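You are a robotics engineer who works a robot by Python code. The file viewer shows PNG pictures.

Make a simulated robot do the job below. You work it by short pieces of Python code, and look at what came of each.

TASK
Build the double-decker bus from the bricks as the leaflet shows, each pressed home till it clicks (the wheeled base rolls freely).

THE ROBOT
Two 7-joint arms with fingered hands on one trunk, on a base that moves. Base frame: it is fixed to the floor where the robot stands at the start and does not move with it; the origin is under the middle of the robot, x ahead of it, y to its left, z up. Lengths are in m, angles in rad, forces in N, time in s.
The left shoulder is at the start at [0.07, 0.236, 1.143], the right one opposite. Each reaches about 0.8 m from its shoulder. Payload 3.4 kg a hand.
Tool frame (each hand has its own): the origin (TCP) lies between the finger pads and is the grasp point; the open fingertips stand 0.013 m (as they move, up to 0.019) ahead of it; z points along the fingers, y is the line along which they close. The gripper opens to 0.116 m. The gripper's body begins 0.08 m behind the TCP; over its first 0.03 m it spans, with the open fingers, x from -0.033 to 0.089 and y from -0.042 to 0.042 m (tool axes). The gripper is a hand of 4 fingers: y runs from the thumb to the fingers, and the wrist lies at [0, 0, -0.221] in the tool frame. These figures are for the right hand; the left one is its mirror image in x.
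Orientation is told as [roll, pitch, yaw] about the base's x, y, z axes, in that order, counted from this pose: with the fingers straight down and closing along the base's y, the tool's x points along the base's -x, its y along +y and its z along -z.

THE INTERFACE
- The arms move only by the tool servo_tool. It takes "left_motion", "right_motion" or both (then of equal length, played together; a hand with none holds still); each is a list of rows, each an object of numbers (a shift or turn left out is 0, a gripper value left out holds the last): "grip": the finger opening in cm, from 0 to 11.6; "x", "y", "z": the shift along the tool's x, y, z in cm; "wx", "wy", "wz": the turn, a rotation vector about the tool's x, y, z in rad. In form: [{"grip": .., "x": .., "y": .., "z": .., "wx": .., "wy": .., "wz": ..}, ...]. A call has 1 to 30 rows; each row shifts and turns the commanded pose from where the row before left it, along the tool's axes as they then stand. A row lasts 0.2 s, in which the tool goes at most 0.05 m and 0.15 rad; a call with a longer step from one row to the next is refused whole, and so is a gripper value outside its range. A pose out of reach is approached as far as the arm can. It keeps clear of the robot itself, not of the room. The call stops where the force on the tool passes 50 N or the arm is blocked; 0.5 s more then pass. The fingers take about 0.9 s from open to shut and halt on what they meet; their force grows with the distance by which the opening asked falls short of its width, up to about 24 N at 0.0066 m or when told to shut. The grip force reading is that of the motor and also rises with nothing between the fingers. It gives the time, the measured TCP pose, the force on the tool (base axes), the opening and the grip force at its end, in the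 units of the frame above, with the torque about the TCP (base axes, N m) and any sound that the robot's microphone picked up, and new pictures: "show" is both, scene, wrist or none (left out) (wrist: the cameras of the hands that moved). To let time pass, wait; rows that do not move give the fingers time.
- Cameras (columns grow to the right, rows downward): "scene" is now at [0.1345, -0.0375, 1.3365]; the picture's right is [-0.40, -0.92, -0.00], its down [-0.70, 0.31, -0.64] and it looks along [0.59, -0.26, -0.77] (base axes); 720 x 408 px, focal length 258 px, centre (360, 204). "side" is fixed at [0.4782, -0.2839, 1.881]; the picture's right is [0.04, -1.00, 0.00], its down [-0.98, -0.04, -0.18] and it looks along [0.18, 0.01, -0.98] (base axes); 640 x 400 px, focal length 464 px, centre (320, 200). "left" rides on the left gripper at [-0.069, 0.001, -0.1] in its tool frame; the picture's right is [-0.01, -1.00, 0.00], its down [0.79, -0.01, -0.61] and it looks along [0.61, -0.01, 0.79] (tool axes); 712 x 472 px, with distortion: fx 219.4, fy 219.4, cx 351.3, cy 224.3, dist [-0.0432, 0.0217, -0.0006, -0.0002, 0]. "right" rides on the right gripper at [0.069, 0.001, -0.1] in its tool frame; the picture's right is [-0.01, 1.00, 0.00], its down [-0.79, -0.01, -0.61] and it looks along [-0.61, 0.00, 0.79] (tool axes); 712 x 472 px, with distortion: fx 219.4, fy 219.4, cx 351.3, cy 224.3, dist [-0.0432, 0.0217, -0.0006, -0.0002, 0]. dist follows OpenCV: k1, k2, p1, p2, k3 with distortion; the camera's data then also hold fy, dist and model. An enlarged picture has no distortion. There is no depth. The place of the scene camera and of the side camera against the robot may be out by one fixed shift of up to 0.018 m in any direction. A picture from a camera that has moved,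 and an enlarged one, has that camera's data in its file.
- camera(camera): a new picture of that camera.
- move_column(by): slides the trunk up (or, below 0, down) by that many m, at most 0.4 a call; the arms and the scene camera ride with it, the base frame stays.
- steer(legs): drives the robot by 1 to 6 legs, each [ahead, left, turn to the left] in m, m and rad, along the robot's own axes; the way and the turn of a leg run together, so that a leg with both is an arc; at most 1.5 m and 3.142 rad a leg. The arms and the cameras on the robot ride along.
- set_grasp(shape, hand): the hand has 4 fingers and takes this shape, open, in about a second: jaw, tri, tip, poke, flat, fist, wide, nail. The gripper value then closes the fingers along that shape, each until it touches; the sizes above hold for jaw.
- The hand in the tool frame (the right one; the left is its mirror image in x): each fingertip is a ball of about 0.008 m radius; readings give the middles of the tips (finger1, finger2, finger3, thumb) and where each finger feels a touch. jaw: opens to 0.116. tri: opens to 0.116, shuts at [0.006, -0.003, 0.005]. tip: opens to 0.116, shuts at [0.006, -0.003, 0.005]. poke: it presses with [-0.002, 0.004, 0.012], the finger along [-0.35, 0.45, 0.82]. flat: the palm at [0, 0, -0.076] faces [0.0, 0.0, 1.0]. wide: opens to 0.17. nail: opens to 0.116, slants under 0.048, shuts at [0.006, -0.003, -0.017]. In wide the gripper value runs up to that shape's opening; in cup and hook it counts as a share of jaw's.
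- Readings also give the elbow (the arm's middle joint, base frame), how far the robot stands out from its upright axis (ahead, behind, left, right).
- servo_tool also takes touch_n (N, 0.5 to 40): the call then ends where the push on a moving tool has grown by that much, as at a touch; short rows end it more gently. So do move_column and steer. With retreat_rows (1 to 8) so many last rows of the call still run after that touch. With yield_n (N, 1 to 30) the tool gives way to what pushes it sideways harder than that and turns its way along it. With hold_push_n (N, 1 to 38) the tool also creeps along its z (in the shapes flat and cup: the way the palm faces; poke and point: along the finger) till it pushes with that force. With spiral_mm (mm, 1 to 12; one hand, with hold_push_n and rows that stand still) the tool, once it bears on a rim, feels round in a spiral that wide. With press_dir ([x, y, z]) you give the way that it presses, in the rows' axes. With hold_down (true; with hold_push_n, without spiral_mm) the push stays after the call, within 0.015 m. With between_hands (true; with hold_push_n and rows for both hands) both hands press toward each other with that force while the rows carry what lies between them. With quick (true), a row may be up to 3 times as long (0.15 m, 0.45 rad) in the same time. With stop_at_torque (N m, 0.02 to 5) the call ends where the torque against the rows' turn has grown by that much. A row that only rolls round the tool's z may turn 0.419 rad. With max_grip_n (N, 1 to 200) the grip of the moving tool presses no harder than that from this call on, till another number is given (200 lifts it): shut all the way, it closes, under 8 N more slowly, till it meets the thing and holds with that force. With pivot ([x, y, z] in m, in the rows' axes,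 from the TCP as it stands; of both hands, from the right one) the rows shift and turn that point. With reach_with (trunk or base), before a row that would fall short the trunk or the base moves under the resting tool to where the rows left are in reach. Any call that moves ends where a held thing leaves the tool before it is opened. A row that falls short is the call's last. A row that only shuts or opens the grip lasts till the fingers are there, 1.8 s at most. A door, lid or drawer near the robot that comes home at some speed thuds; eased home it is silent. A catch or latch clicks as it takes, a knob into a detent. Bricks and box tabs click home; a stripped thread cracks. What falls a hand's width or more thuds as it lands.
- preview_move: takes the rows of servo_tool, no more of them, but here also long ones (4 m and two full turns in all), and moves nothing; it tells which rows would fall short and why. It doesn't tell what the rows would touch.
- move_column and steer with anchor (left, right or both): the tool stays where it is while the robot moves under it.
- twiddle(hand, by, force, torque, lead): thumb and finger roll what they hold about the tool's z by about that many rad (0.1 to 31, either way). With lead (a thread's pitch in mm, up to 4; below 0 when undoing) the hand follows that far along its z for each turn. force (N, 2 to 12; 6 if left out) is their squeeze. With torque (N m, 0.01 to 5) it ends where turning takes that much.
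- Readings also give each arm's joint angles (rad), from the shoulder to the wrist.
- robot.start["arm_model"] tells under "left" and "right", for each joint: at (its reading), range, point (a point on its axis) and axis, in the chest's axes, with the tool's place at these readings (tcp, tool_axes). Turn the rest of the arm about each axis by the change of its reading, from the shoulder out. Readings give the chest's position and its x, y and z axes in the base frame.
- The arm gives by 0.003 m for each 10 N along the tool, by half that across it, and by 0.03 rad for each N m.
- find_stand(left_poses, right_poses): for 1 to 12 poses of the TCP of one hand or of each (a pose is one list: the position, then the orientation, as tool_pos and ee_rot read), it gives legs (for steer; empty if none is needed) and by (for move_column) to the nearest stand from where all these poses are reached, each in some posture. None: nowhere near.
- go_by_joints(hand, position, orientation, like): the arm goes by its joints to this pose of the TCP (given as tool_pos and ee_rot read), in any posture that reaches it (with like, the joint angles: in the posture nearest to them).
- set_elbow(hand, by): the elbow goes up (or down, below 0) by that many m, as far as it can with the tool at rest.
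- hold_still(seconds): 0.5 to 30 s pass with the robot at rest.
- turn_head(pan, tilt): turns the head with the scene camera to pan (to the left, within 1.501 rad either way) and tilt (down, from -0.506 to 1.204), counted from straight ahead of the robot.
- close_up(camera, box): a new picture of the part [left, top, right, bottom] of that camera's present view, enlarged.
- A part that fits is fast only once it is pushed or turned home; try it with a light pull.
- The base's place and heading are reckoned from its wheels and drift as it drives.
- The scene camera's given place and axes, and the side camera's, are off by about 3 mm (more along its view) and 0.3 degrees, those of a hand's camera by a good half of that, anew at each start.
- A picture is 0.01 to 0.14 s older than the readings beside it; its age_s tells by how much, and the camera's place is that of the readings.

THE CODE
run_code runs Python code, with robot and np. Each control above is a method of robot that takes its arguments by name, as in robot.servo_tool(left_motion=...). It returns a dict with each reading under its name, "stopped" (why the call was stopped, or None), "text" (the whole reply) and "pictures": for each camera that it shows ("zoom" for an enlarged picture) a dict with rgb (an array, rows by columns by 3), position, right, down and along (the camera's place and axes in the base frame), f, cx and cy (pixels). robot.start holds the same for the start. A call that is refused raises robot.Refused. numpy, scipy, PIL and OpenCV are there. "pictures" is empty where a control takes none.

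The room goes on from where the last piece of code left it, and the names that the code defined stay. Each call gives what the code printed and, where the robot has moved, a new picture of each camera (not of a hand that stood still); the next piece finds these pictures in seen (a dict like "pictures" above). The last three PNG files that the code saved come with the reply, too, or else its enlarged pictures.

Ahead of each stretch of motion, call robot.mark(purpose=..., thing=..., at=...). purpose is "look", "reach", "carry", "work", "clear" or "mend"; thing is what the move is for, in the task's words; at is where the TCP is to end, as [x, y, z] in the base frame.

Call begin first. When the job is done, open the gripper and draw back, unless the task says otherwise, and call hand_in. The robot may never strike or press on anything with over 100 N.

Request:
begin()

```text
The code runs in /workdir/runs/start0.
time: 0.0
left_tool_pos: [0.5511, 0.017, 1.0855]
left_ee_rot: [0.002, 0.0, 0.001]
left_ft_force: [0.5, 0.5, 0.6]
left_moment: [0.02, -0.02, 0.0]
left_gripper_width: 0.116
left_grasp_force: 0.1
left_shape: jaw
left_fingertips: [[-0.0192, 0.0664, 0.0047], [0.0192, 0.066, 0.0052], [0.0188, -0.066, 0.0049], [-0.0197, -0.0663, 0.0048]]
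left_joint angles: [1.806, 0.023, -1.361, 0.836, -1.536, 1.885, -0.726]
left_elbow: [0.3351, 0.2155, 1.214]
right_tool_pos: [0.3621, -0.3672, 1.0522]
right_ee_rot: [0.001, 0.002, 0.0]
right_ft_force: [-0.4, 0.6, -0.2]
right_moment: [0.01, -0.01, 0.02]
right_gripper_width: 0.1159
right_grasp_force: 0.0
right_shape: jaw
right_fingertips: [[0.0193, 0.0659, 0.0053], [-0.0195, 0.0661, 0.0045], [-0.0191, -0.0659, 0.0044], [0.019, -0.0663, 0.0057]]
right_joint angles: [1.1, 1.456, -0.627, 2.075, -1.379, 2.009, 2.208]
right_elbow: [0.1255, -0.5065, 1.1404]
trunk travel left (down, up): [-0.65, 0.29]
robot x, y, heading: [-0.0023, 0.0013, -0.001]
stands out: [0.647, 0.263, 0.292, 0.575]
chest position: [0.0034, -0.0025, 1.1435]
chest axes: [[1.0, 0.0, -0.0027], [0.0, 1.0, 0.0015], [0.0027, -0.0015, 1.0]]
head pan, tilt: [-0.414, 0.874]
at 0 s; pictures: scene, right, left, side
```

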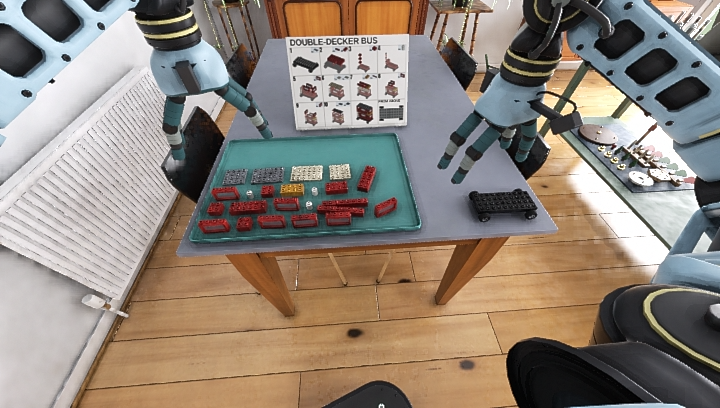

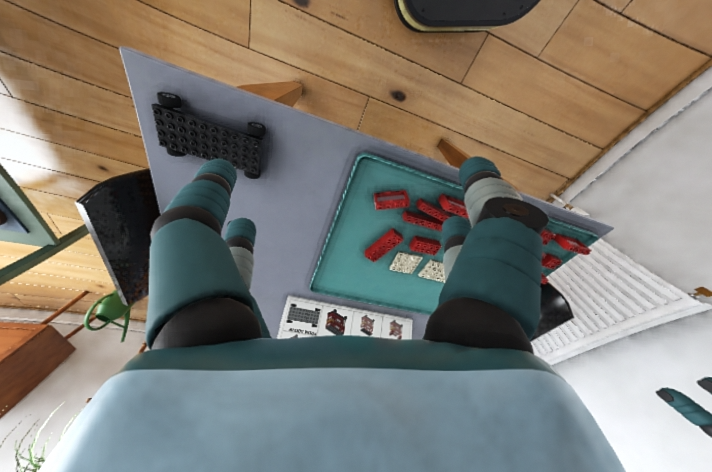

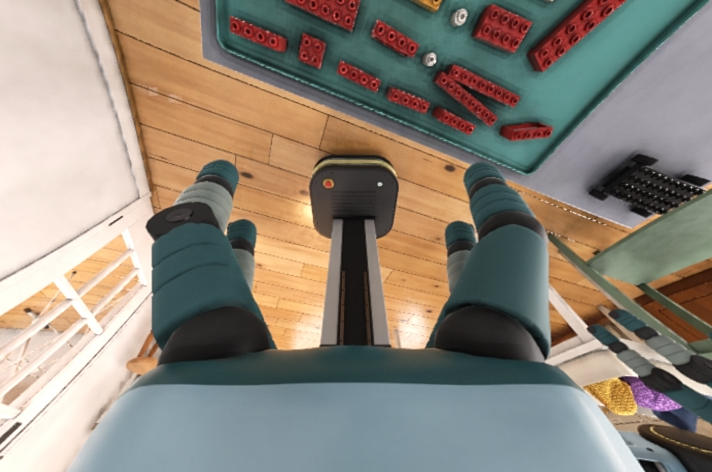

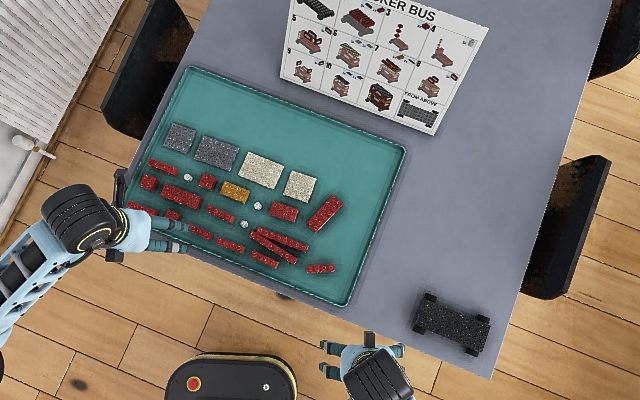

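```python
from PIL import Image
import cv2, json
print(robot.start.keys())
def cu(cam, box, name=None):
    r = robot.close_up(camera=cam, box=box)
    p = r['pictures']['zoom']
    if name: Image.fromarray(p['rgb']).save(name)
    return p
p=cu('scene',[280,28,420,133],'leaf.png')
print({k:(v if k!='rgb' else v.shape) for k,v in p.items()})
p=cu('side',[270,0,500,140],'leaf2.png')
p=cu('side',[110,100,380,310],'tray.png')
```

```text
dict_keys(['stopped', 'text', 'time', 'left_tool_pos', 'left_ee_rot', 'left_ft_force', 'left_moment', 'left_gripper_width', 'left_grasp_force', 'left_shape', 'left_fingertips', 'left_joint angles', 'left_elbow', 'right_tool_pos', 'right_ee_rot', 'right_ft_force', 'right_moment', 'right_gripper_width', 'right_grasp_force', 'right_shape', 'right_fingertips', 'right_joint angles', 'right_elbow', 'trunk travel left (down, up)', 'robot x, y, heading', 'stands out', 'chest position', 'chest axes', 'head pan, tilt', 'pictures', 'arm_model'])
{'position': array([ 0.1345, -0.0375,  1.3365]), 'right': array([-4.012e-01, -9.160e-01, -3.000e-04]), 'down': array([-0.7046,  0.3088, -0.6389]), 'along': array([ 0.5854, -0.2561, -0.7693]), 'f': 1003.2, 'cx': 398.9, 'cy': 683.9, 'age_s': 0.037, 'rgb': (408, 720, 3)}
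at 0 s; pictures: leaf.png, leaf2.png, tray.png
```

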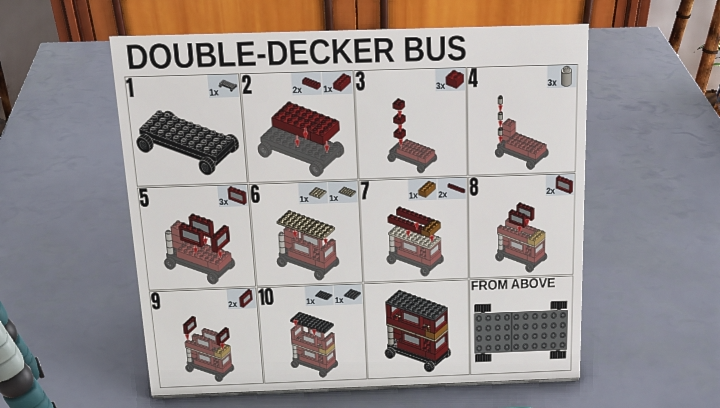

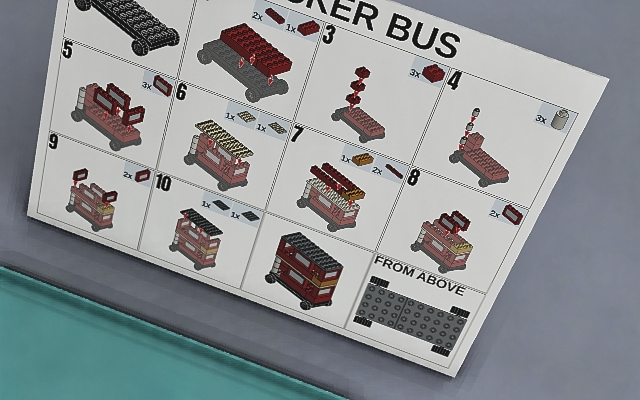

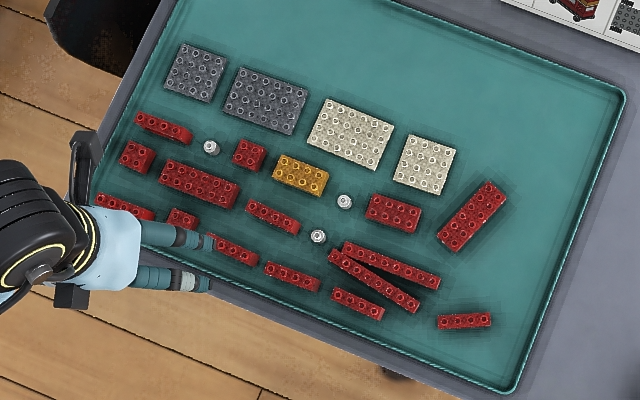

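```python
def z2o(u,v): return 350+(u-360)/3.888, 80.5+(v-204)/3.888
def panel(u0,v0,u1,v1,name):
    a=z2o(u0,v0);b=z2o(u1,v1)
    p=cu('scene',[a[0],a[1],b[0],b[1]])
    print(p['f'],p['rgb'].shape)
    im=Image.fromarray(p['rgb']).resize((1440,816),Image.LANCZOS); im.save(name)
    return p
panel(120,65,360,185,'a.png')
panel(350,60,590,180,'b.png')
panel(130,178,365,292,'c.png')
```

```text
3012.6 (408, 720, 3)
3007.8 (408, 720, 3)
3072.4 (408, 720, 3)
at 0 s; pictures: a.png, b.png, c.png
```

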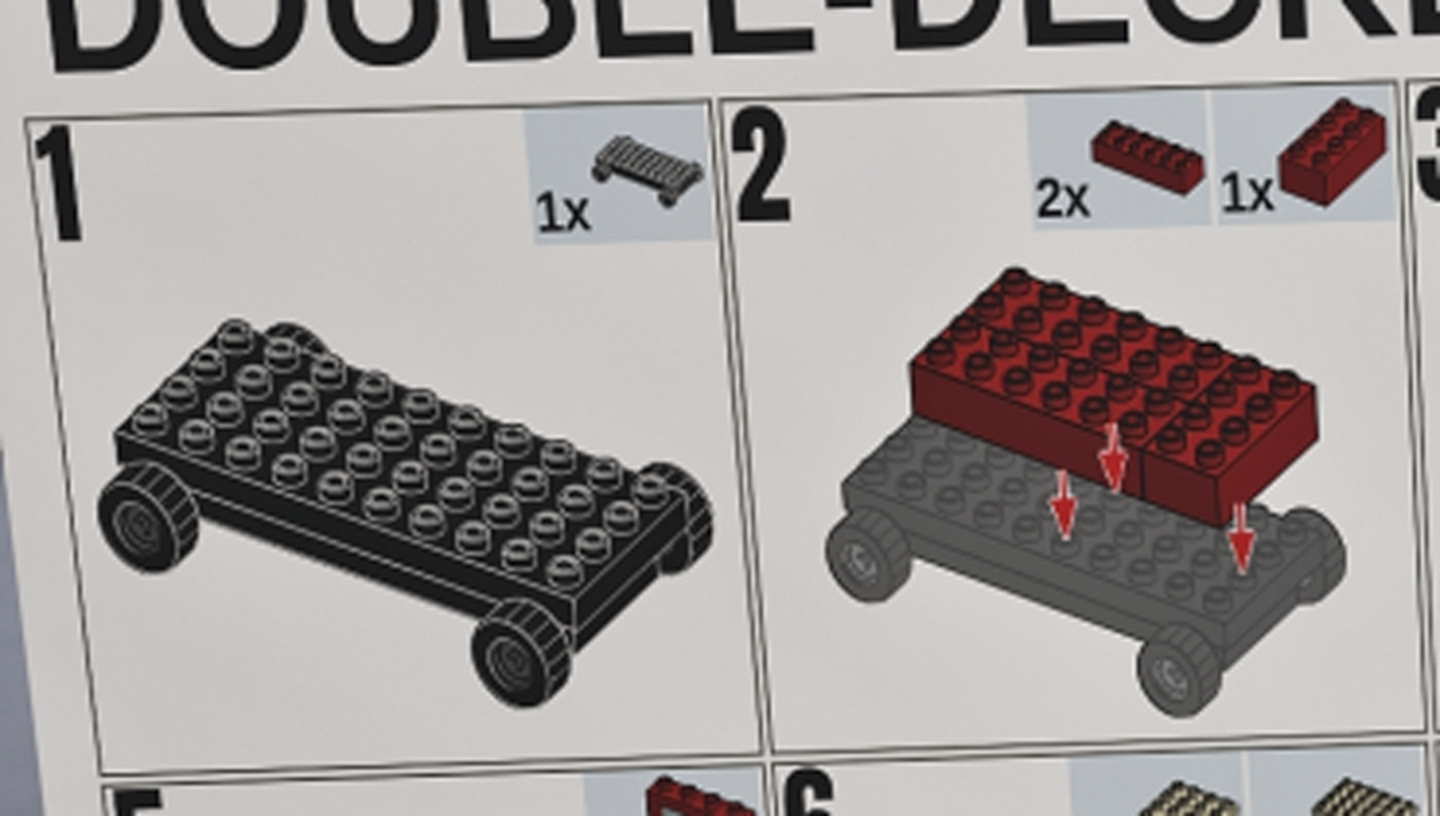

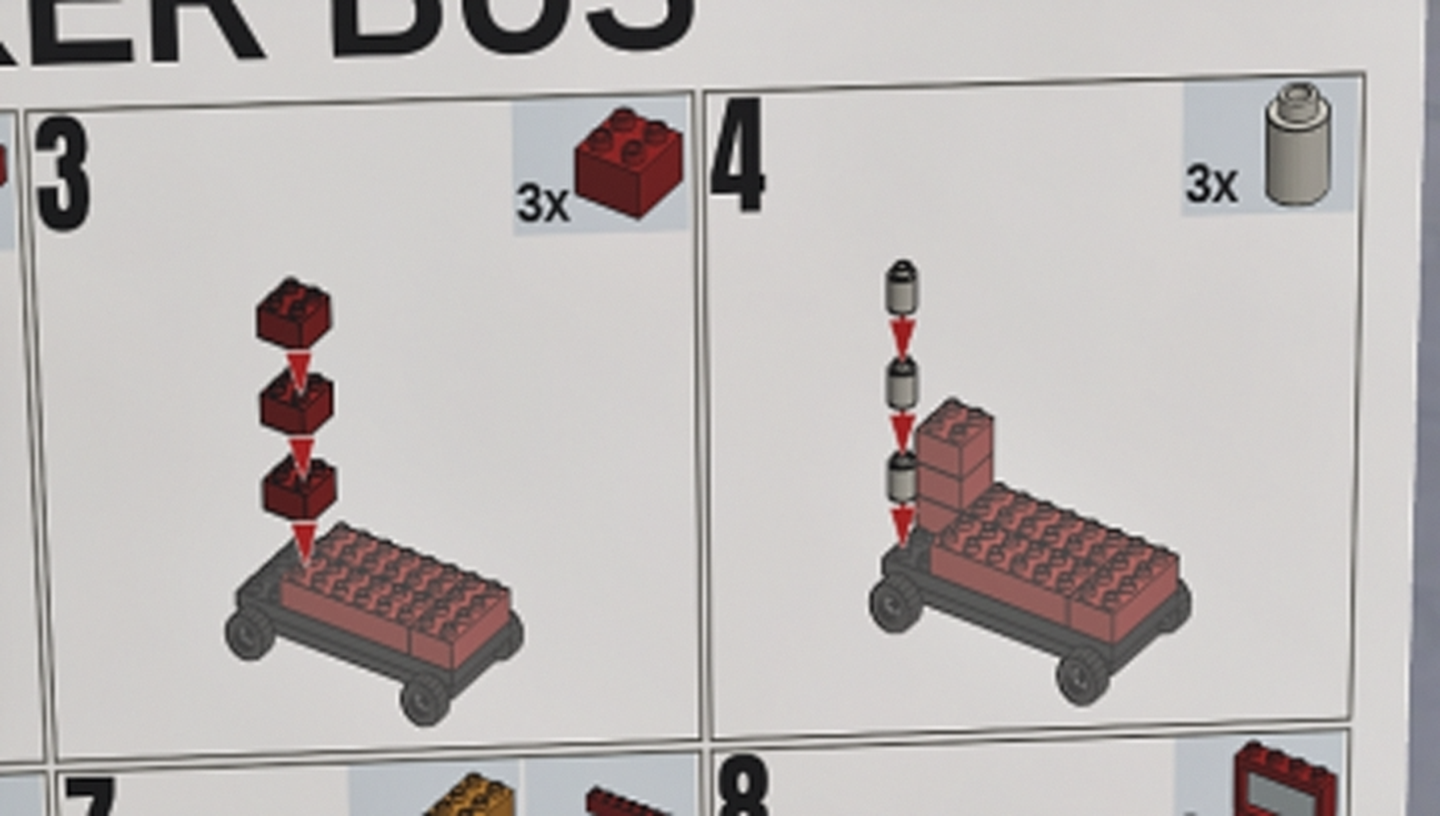

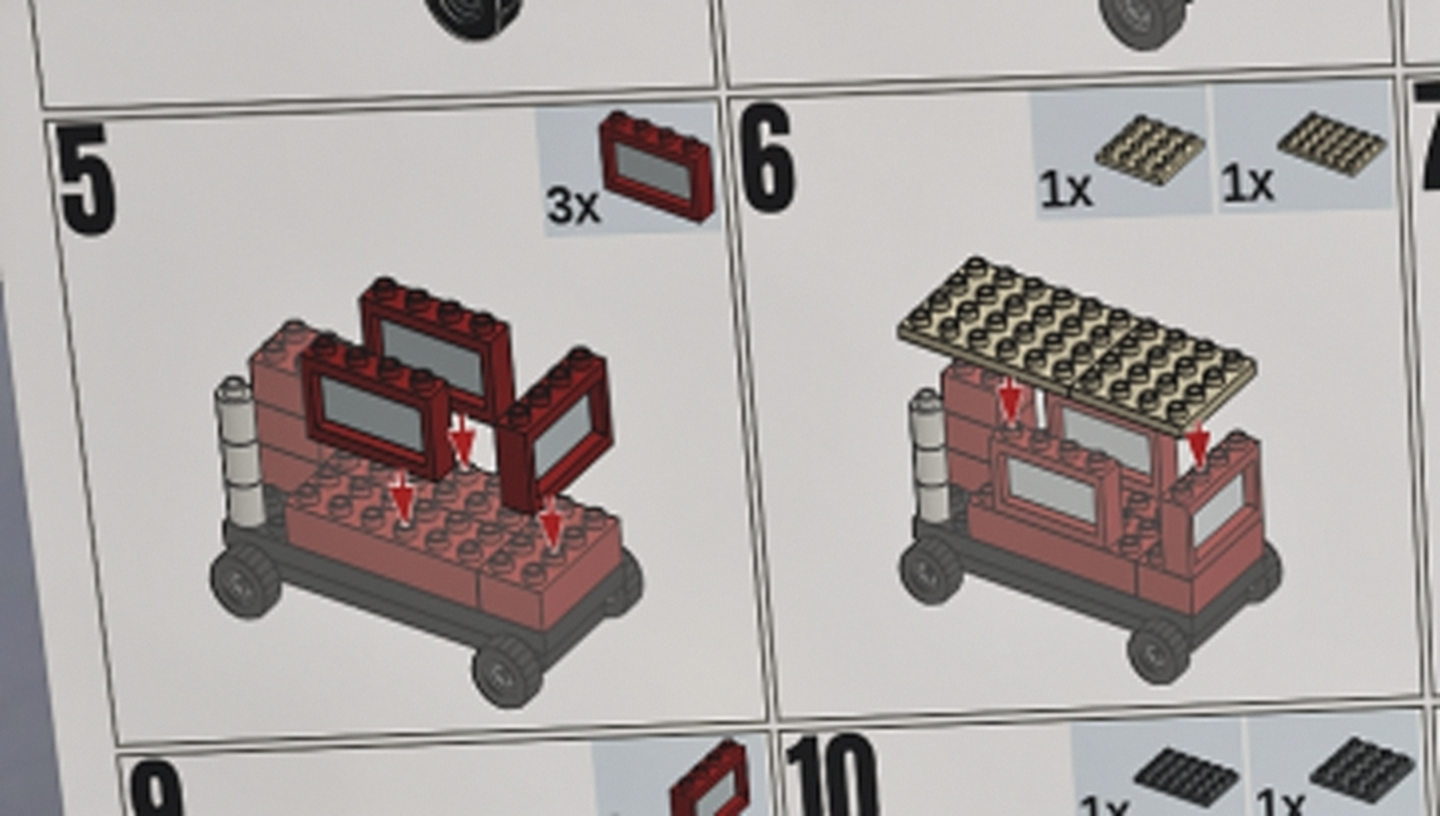

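```python
panel(355,172,585,285,'a.png')
panel(140,280,370,392,'b.png')
panel(358,272,585,385,'c.png')
```

```text
3139.9 (408, 720, 3)
3139.9 (408, 720, 3)
3182.9 (408, 720, 3)
at 0 s; pictures: a.png, b.png, c.png
```

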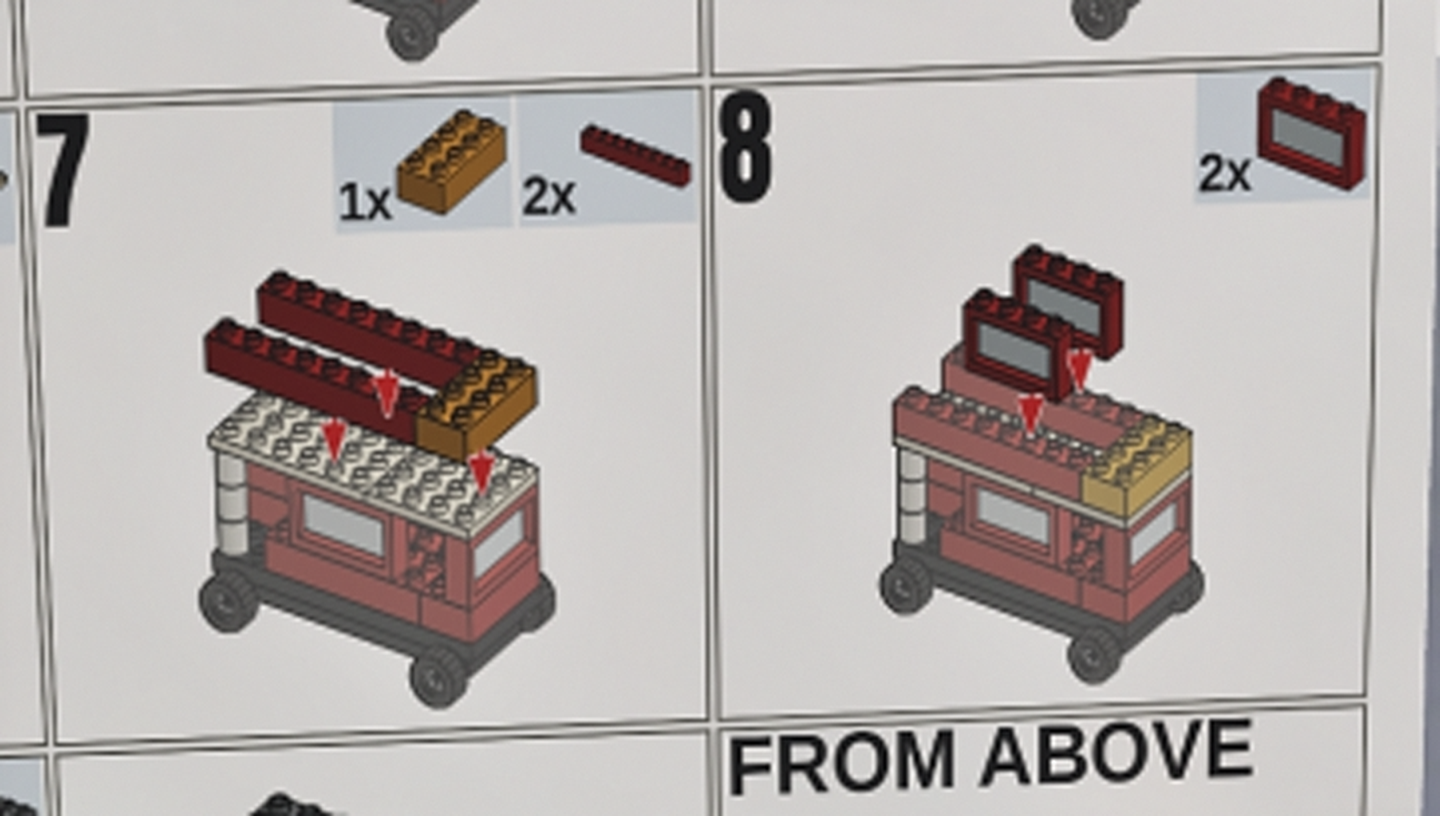

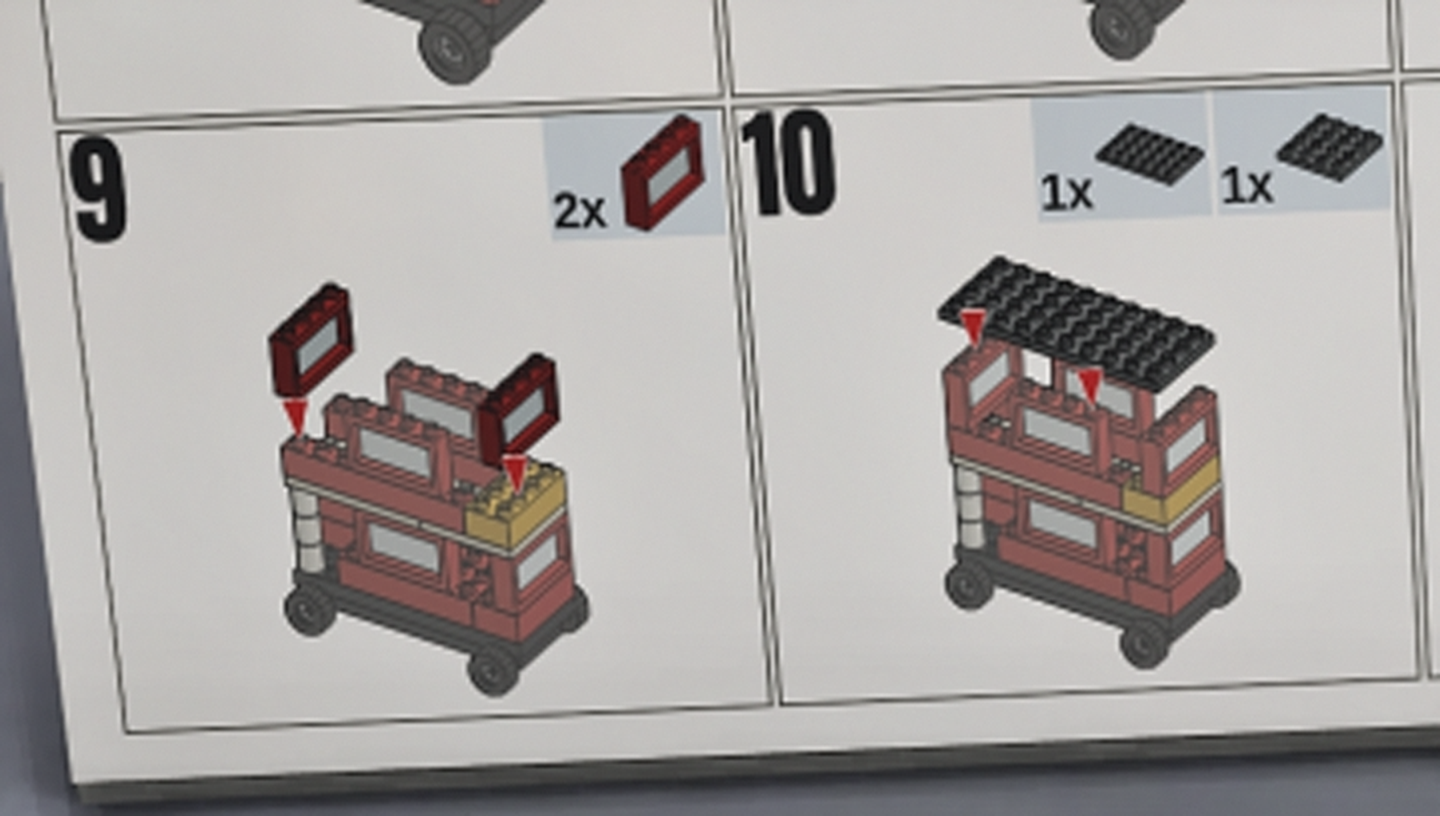

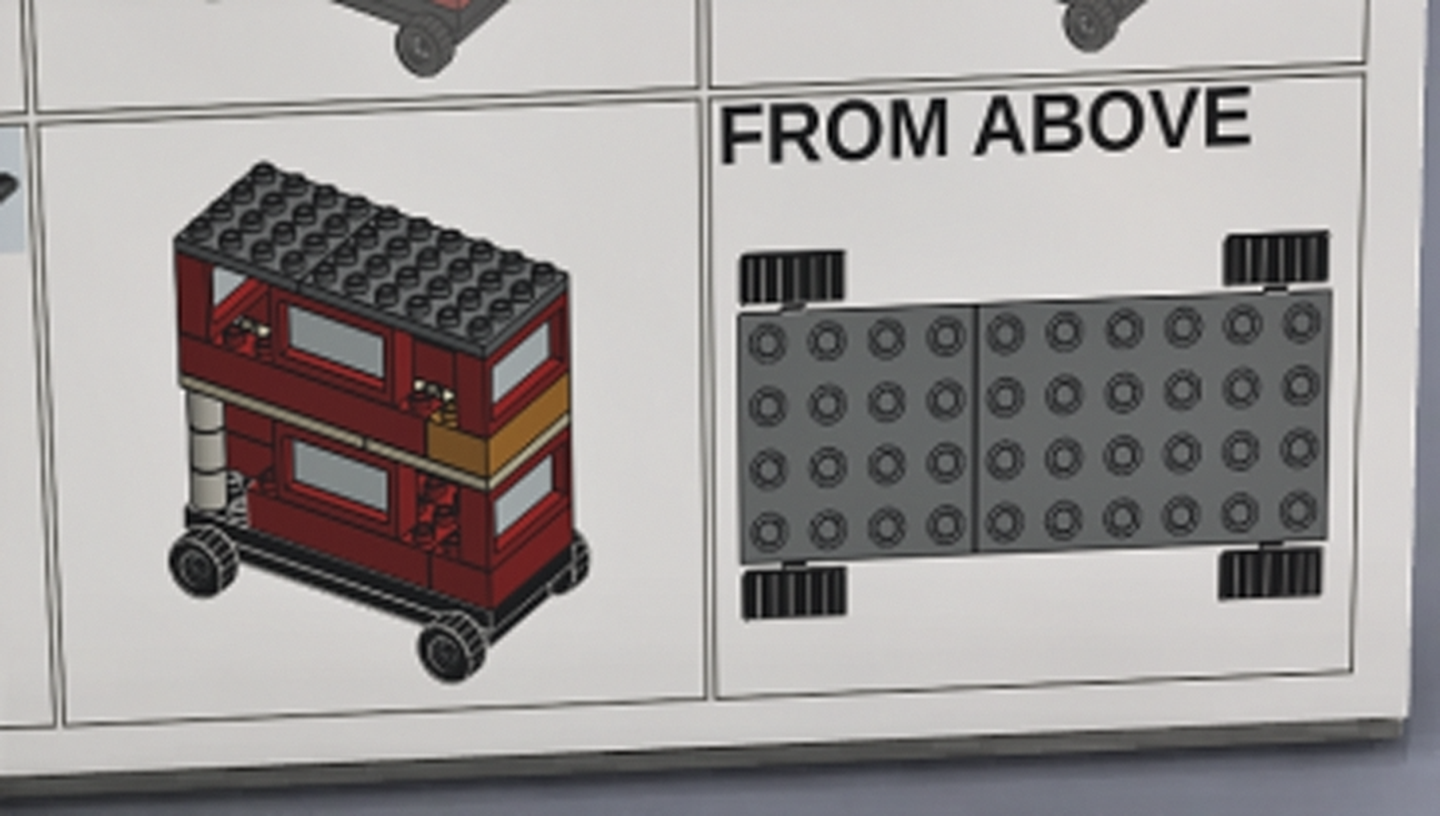

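```python
def cus(cam,box,name,s=2):
    p=cu(cam,box)
    h,w=p['rgb'].shape[:2]
    Image.fromarray(p['rgb']).resize((w*s,h*s),Image.LANCZOS).save(name)
    return p
P1=cus('scene',[190,155,310,240],'a.png')
P2=cus('scene',[290,155,410,240],'b.png')
P3=cus('scene',[450,170,560,240],'c.png')
```

```text
at 0 s; pictures: a.png, b.png, c.png
```

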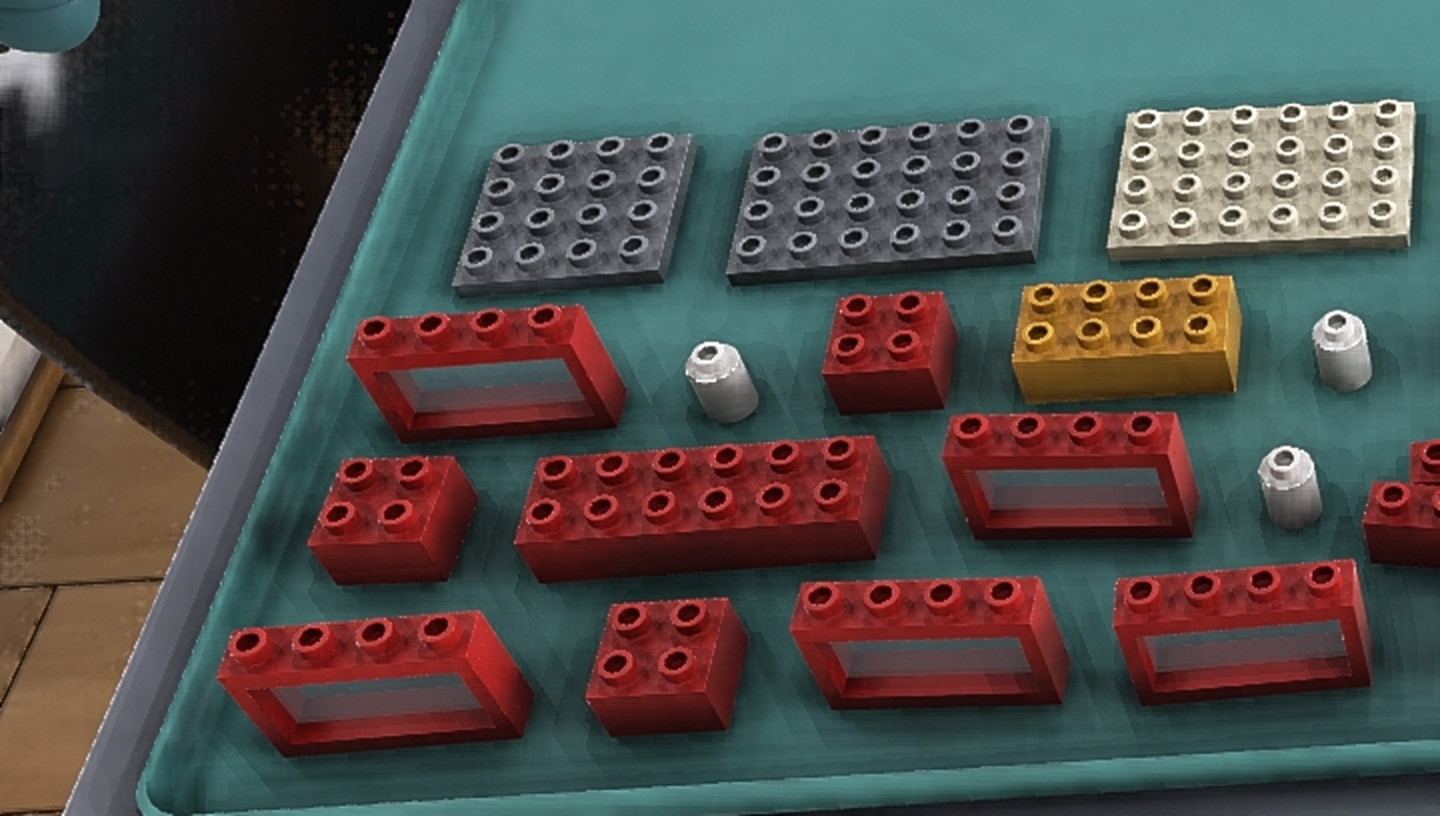

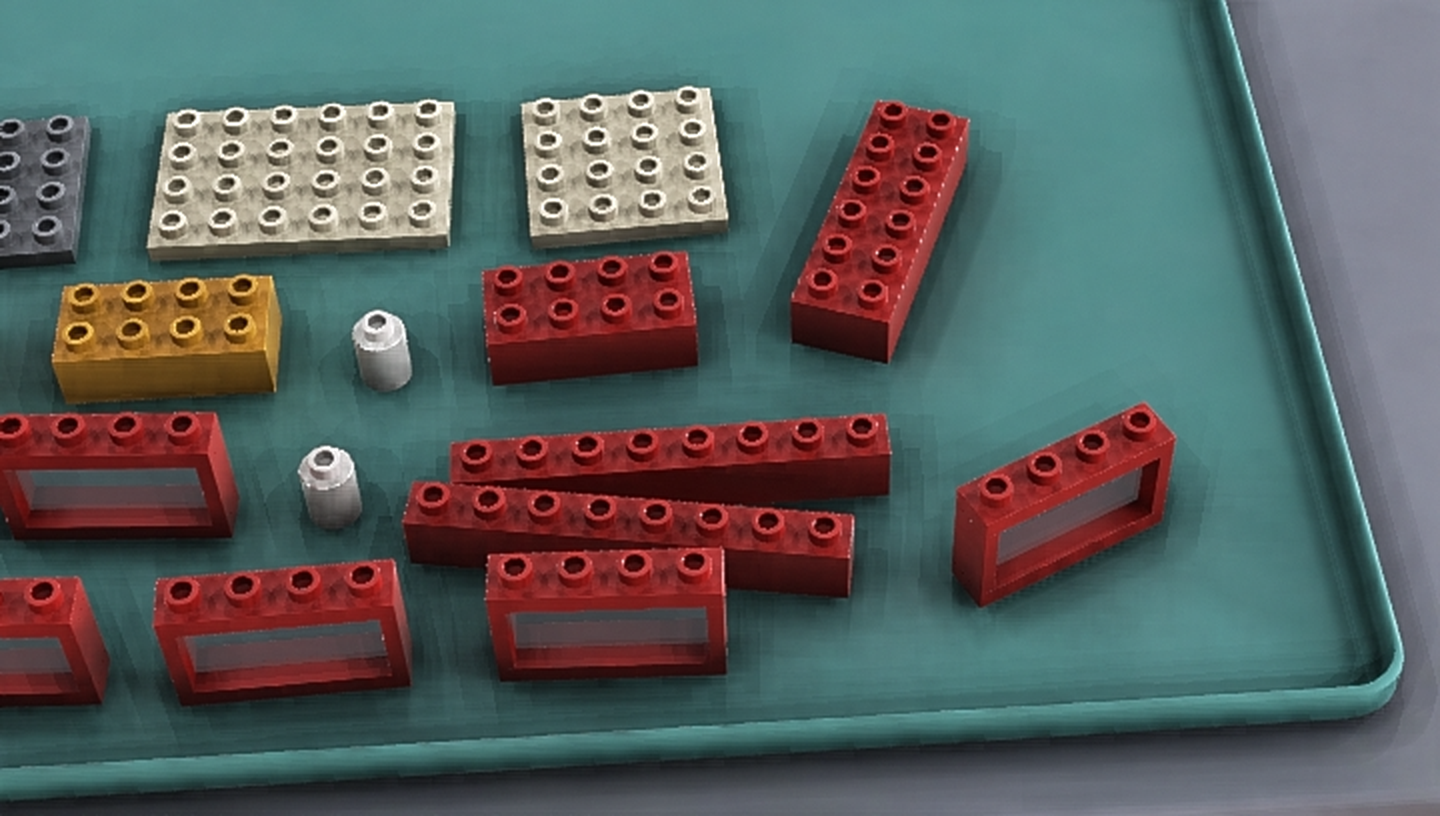

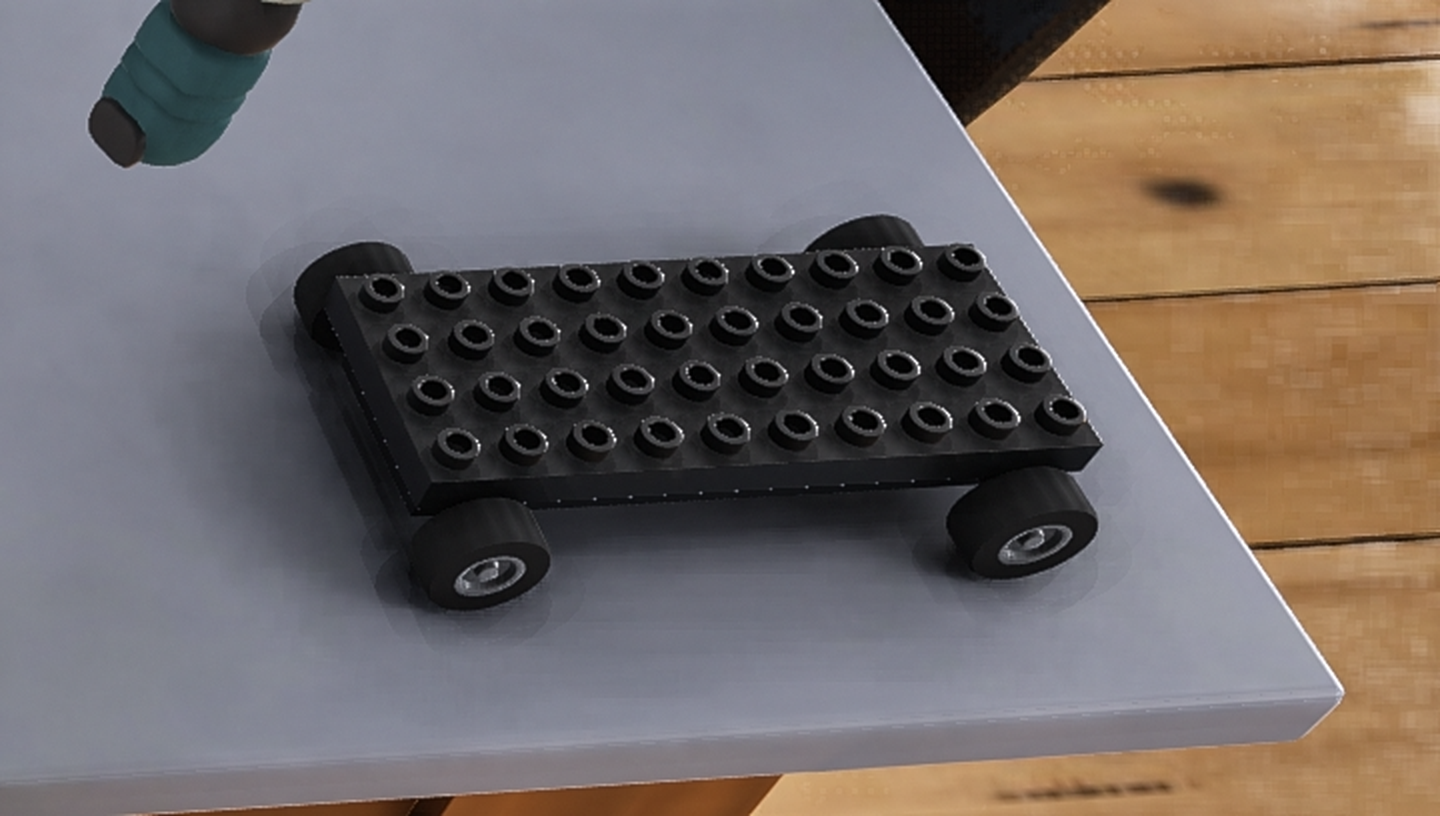

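```python
S1=cus('side',[120,115,280,255],'a.png')
S2=cus('side',[200,160,360,290],'b.png')
S3=cus('side',[400,280,510,370],'c.png')
for p in (S1,S2,S3,P1,P2,P3): print({k:(v if k!='rgb' else v.shape) for k,v in p.items()})
print(robot.start['arm_model'])
```

```text
{'position': array([ 0.4782, -0.2839,  1.881 ]), 'right': array([ 0.0418, -0.9991,  0.    ]), 'down': array([-0.9834, -0.0412, -0.1768]), 'along': array([ 0.1766,  0.0074, -0.9843]), 'f': 1326.2, 'cx': 662.9, 'cy': 242.9, 'age_s': 0.034, 'rgb': (400, 640, 3)}
{'position': array([ 0.4782, -0.2839,  1.881 ]), 'right': array([ 0.0418, -0.9991,  0.    ]), 'down': array([-0.9834, -0.0412, -0.1768]), 'along': array([ 0.1766,  0.0074, -0.9843]), 'f': 1428.2, 'cx': 443.1, 'cy': 123.1, 'age_s': 0.034, 'rgb': (400, 640, 3)}
{'position': array([ 0.4782, -0.2839,  1.881 ]), 'right': array([ 0.0418, -0.9991,  0.    ]), 'down': array([-0.9834, -0.0412, -0.1768]), 'along': array([ 0.1766,  0.0074, -0.9843]), 'f': 2063.0, 'cx': -280.0, 'cy': -355.6, 'age_s': 0.034, 'rgb': (400, 640, 3)}
{'position': array([ 0.1345, -0.0375,  1.3365]), 'right': array([-4.012e-01, -9.160e-01, -3.000e-04]), 'down': array([-0.7046,  0.3088, -0.6389]), 'along': array([ 0.5854, -0.2561, -0.7693]), 'f': 1239.2, 'cx': 888.0, 'cy': 235.2, 'age_s': 0.037, 'rgb': (408, 720, 3)}
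{'position': array([ 0.1345, -0.0375,  1.3365]), 'right': array([-4.012e-01, -9.160e-01, -3.000e-04]), 'down': array([-0.7046,  0.3088, -0.6389]), 'along': array([ 0.5854, -0.2561, -0.7693]), 'f': 1239.2, 'cx': 408.0, 'cy': 235.2, 'age_s': 0.037, 'rgb': (408, 720, 3)}
{'position': array([ 0.1345, -0.0375,  1.3365]), 'right': array([-4.012e-01, -9.160e-01, -3.000e-04]), 'down': array([-0.7046,  0.3088, -0.6389]), 'along': array([ 0.5854, -0.2561, -0.7693]), 'f': 1504.7, 'cx': -485.1, 'cy': 198.2, 'age_s': 0.037, 'rgb': (408, 720, 3)}
{'left': {'at': [1.80694, 0.02251, -1.36083, 0.83636, -1.53572, 1.88548, -0.72641], 'range': [[-1.15192, 2.96706], [-0.40143, 2.56563], [-2.56563, 2.56563], [0.03491, 2.51327], [-2.86234, 2.86234], [-2.00713, 2.00713], [-3.00197, 3.00197]], 'point': [[0.0669, 0.1709, 0.0], [0.0669, 0.2378, -0.0001], [0.1466, 0.2397, 0.0193], [0.3318, 0.216, 0.0706], [0.4142, 0.1663, 0.1021], [0.5443, 0.0197, 0.1668], [0.5445, 0.0196, 0.1118]], 'axis': [[0.0, -1.0, 0.0015], [-0.2365, 0.0015, 0.9716], [-0.9714, -0.0228, -0.2364], [0.2359, -0.2099, -0.9488], [-0.6301, 0.7103, -0.3138], [0.7476, 0.6642, 0.002], [-0.0045, 0.002, 1.0]], 'slides': [False, False, False, False, False, False, False], 'tcp': [0.5453, 0.0193, -0.0546], 'tool_axes': [[-1.0, 0.0001, -0.0045], [0.0001, 1.0, -0.002], [0.0045, -0.002, -1.0]]}, 'right': {'at': [1.09903, 1.45508, -0.62745, 2.07572, -1.37846, 2.00852, 2.20854], 'range': [[-1.15192, 2.96706], [-0.40143, 2.56563], [-2.56563, 2.56563], [0.03491, 2.51327], [-2.86234, 2.86234], [-2.00713, 2.00713], [-3.00197, 3.00197]], 'point': [[0.0669, -0.1675, 0.0005], [0.0669, -0.2344, 0.0006], [0.0754, -0.3159, -0.0035], [0.1205, -0.5041, -0.0001], [0.2059, -0.4756, 0.0463], [0.3556, -0.364, 0.1342], [0.3559, -0.3642, 0.0792]], 'axis': [[0.0, -1.0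, 0.0015], [-0.4521, -0.0014, -0.892], [0.103, -0.9934, -0.0507], [-0.4519, -0.0921, 0.8873], [0.7257, 0.5404, 0.4257], [-0.5956, 0.8033, -0.0045], [0.0043, -0.0024, -1.0]], 'slides': [False, False, False, False, False, False, False], 'tcp': [0.3566, -0.3646, -0.0872], 'tool_axes': [[-1.0, -0.0002, -0.0043], [-0.0002, 1.0, -0.0024], [0.0043, -0.0024, -1.0]]}}
at 0 s; pictures: a.png, b.png, c.png
```

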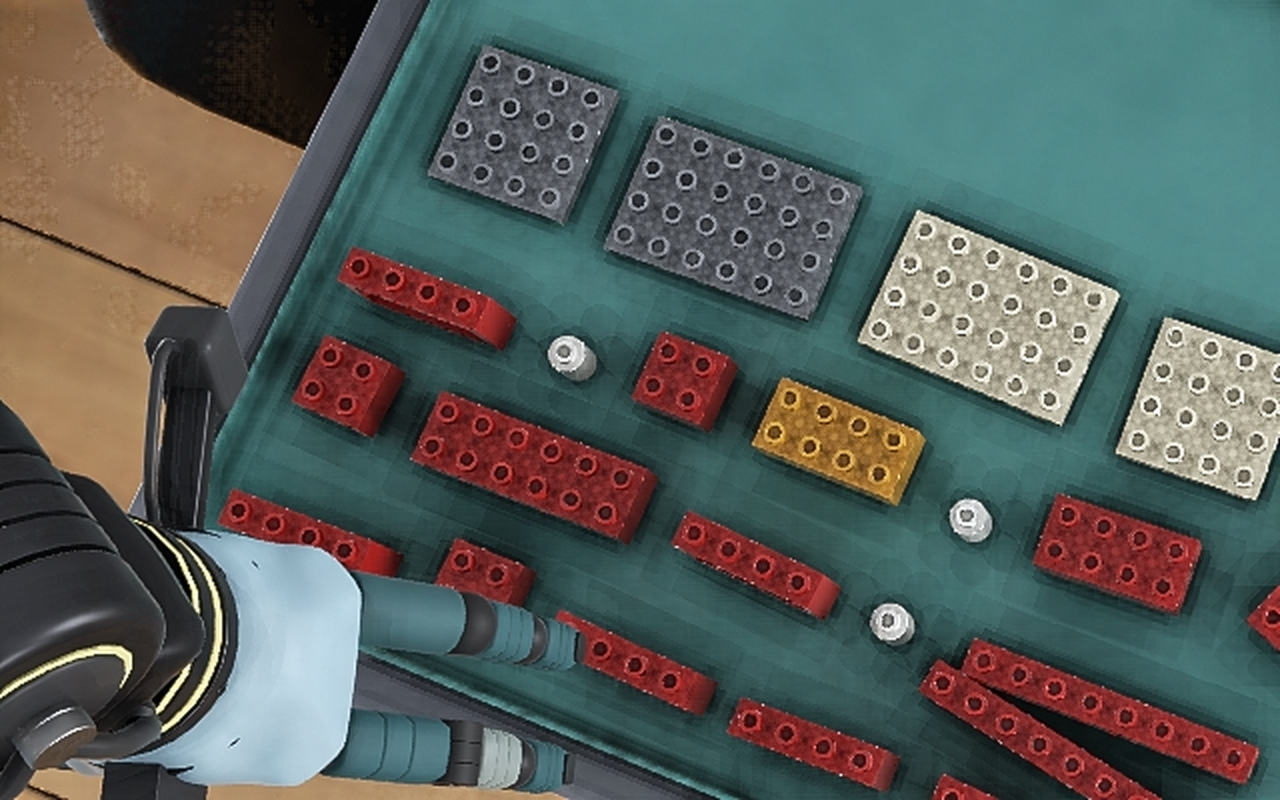

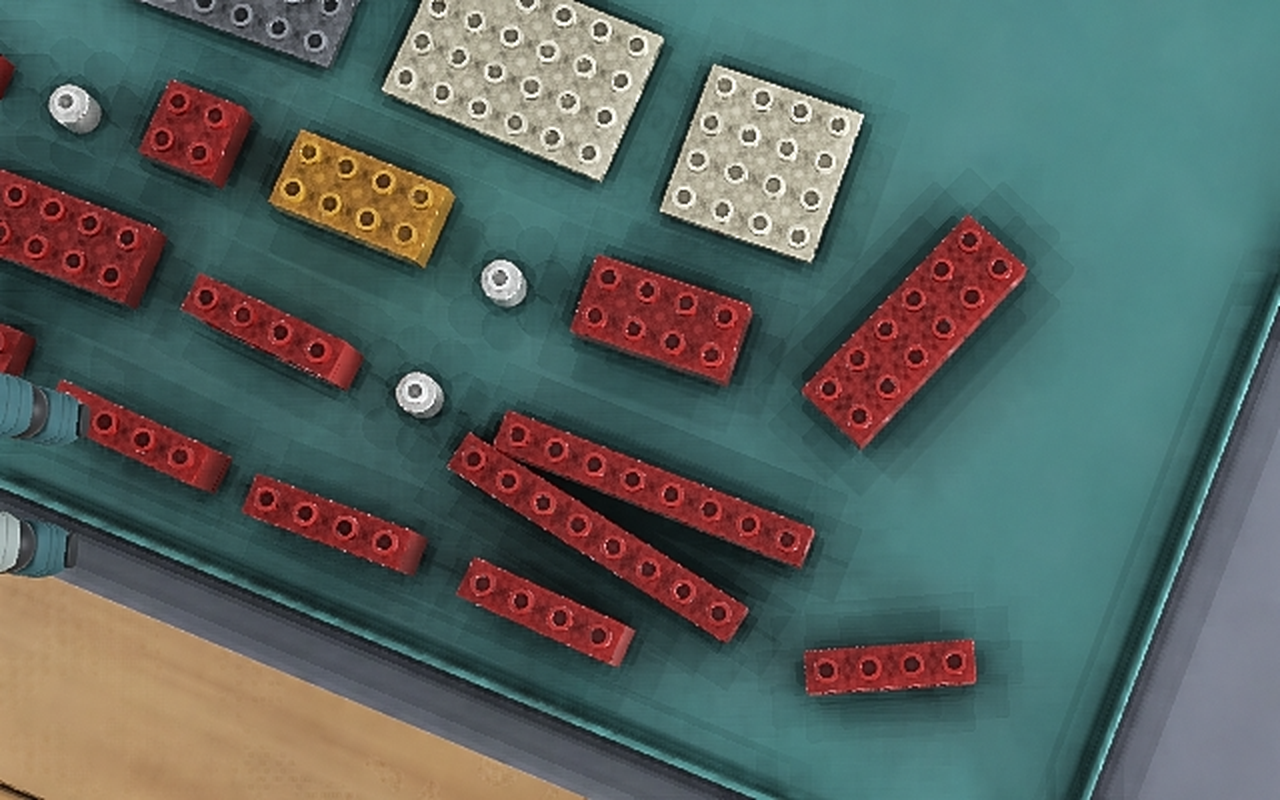

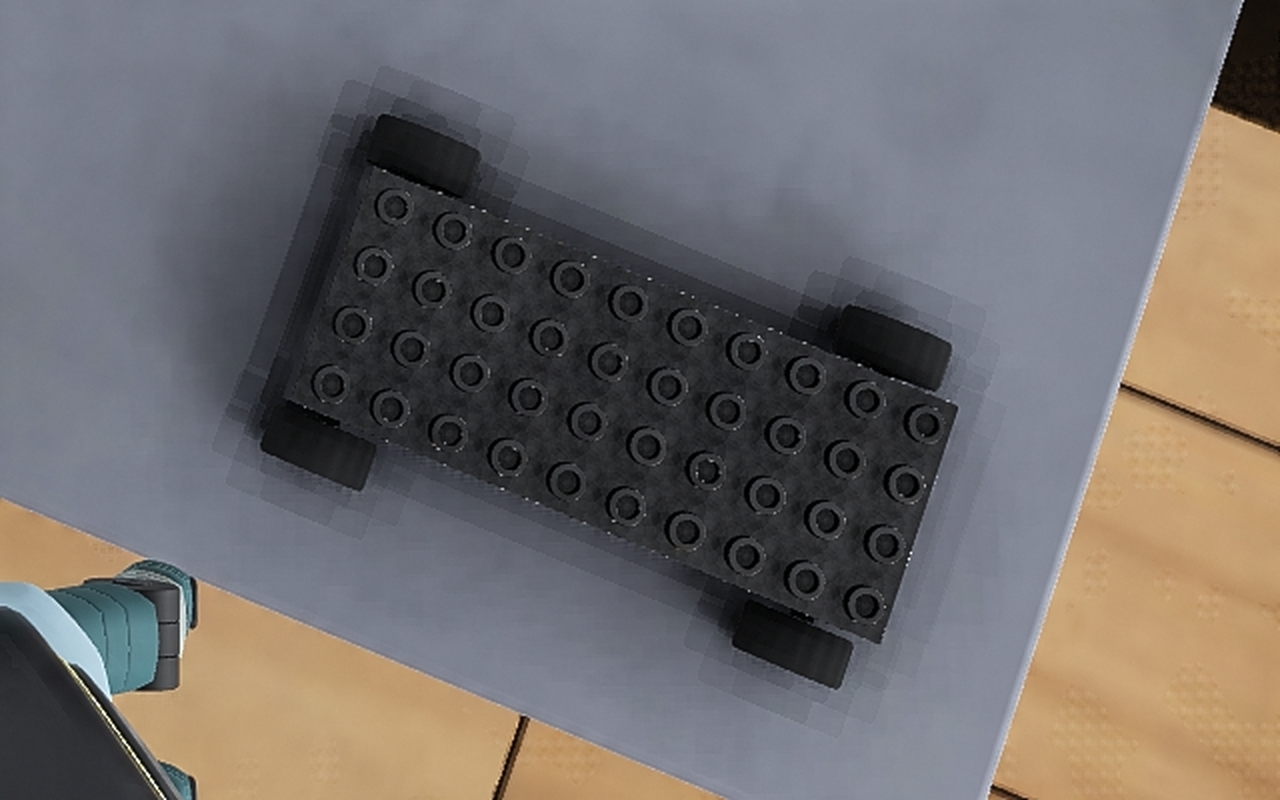

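```python
def ray(p,u,v):
    if 'dist' in p:
        K=np.array([[p['f'],0,p['cx']],[0,p.get('fy',p['f']),p['cy']],[0,0,1]])
        x,y=cv2.undistortPoints(np.array([[[u,v]]],float),K,np.array(p['dist'],float))[0,0]
    else:
        x=(u-p['cx'])/p['f'];y=(v-p['cy'])/p['f']
    d=p['right']*x+p['down']*y+p['along']
    return np.array(p['position']),d/np.linalg.norm(d)
def tri(rs):
    A=np.zeros((3,3));b=np.zeros(3)
    for o,d in rs:
        M=np.eye(3)-np.outer(d,d);A+=M;b+=M@o
    x=np.linalg.solve(A,b)
    return x,[np.linalg.norm(np.cross(x-o,d)) for o,d in rs]
np.set_printoptions(precision=4,suppress=True,linewidth=160)
pts=[]
for a,b in [((384,288),(394,206)),((963,258),(926,423)),((457,443),(330,384)),((1063,410),(864,605))]:
    x,e=tri([ray(P3,a[0]/2,a[1]/2),ray(S3,b[0]/2,b[1]/2)]);print(x,np.array(e));pts.append(x)
print(np.linalg.norm(pts[0]-pts[1])/9,np.linalg.norm(pts[0]-pts[2])/3)
pts=[]
for a,b in [((475,453),(519,434)),((861,426),(788,540)),((187,119),(438,7)),((421,210),(589,152)),((996,485),(826,669)),((1139,419),(955,661))]:
    x,e=tri([ray(P2,a[0]/2,a[1]/2),ray(S2,b[0]/2,b[1]/2)]);print(x,np.array(e));pts.append(x)
print(np.linalg.norm(pts[0]-pts[1])/7)
R1=cus('right',[140,80,280,190],'a.png')
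R2=cus('right',[350,170,470,290],'b.png')
L1=cus('left',[400,0,640,150],'c.png')
for p in (R1,R2,L1): print({k:(v if k!='rgb' else v.shape) for k,v in p.items()})
```

```text
[ 0.4448 -0.5296  0.7969] [0.0012 0.0012]
[ 0.3965 -0.6651  0.7964] [0.0011 0.0011]
[ 0.3998 -0.5134  0.7967] [0.0012 0.0012]
[ 0.3512 -0.6485  0.797 ] [0.0009 0.0009]
0.015984558551769217 0.015939635052096727
[ 0.5964 -0.135   0.7875] [0.0029 0.0029]
[ 0.5601 -0.2408  0.7886] [0.0026 0.0026]
[ 0.7619 -0.0936  0.7943] [0.0025 0.0025]
[ 0.7105 -0.1539  0.7759] [0.0029 0.0029]
[ 0.5112 -0.2586  0.8075] [0.0019 0.0019]
[ 0.5164 -0.3063  0.8077] [0.0021 0.0021]
0.01597711180657402
{'position': array([ 0.2935, -0.3666,  1.153 ]), 'right': array([ 0.0097,  1.    , -0.0002]), 'down': array([ 0.7957, -0.0076,  0.6057]), 'along': array([ 0.6056, -0.0061, -0.7957]), 'f': 924.6, 'cx': 961.4, 'cy': 619.6, 'age_s': 0.049, 'rgb': (475, 712, 3)}
{'position': array([ 0.2935, -0.3666,  1.153 ]), 'right': array([ 0.0097,  1.    , -0.0002]), 'down': array([ 0.7957, -0.0076,  0.6057]), 'along': array([ 0.6056, -0.0061, -0.7957]), 'f': 856.5, 'cx': 123.5, 'cy': 214.3, 'age_s': 0.049, 'rgb': (475, 712, 3)}
{'position': array([0.6193, 0.0171, 1.185 ]), 'right': array([ 0.0105, -1.    , -0.0018]), 'down': array([-0.7939, -0.0095,  0.6079]), 'along': array([-0.6079, -0.0049, -0.794 ]), 'f': 647.6, 'cx': -144.7, 'cy': 684.6, 'age_s': 0.02, 'rgb': (475, 712, 3)}
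at 0 s; pictures: a.png, b.png, c.png
```

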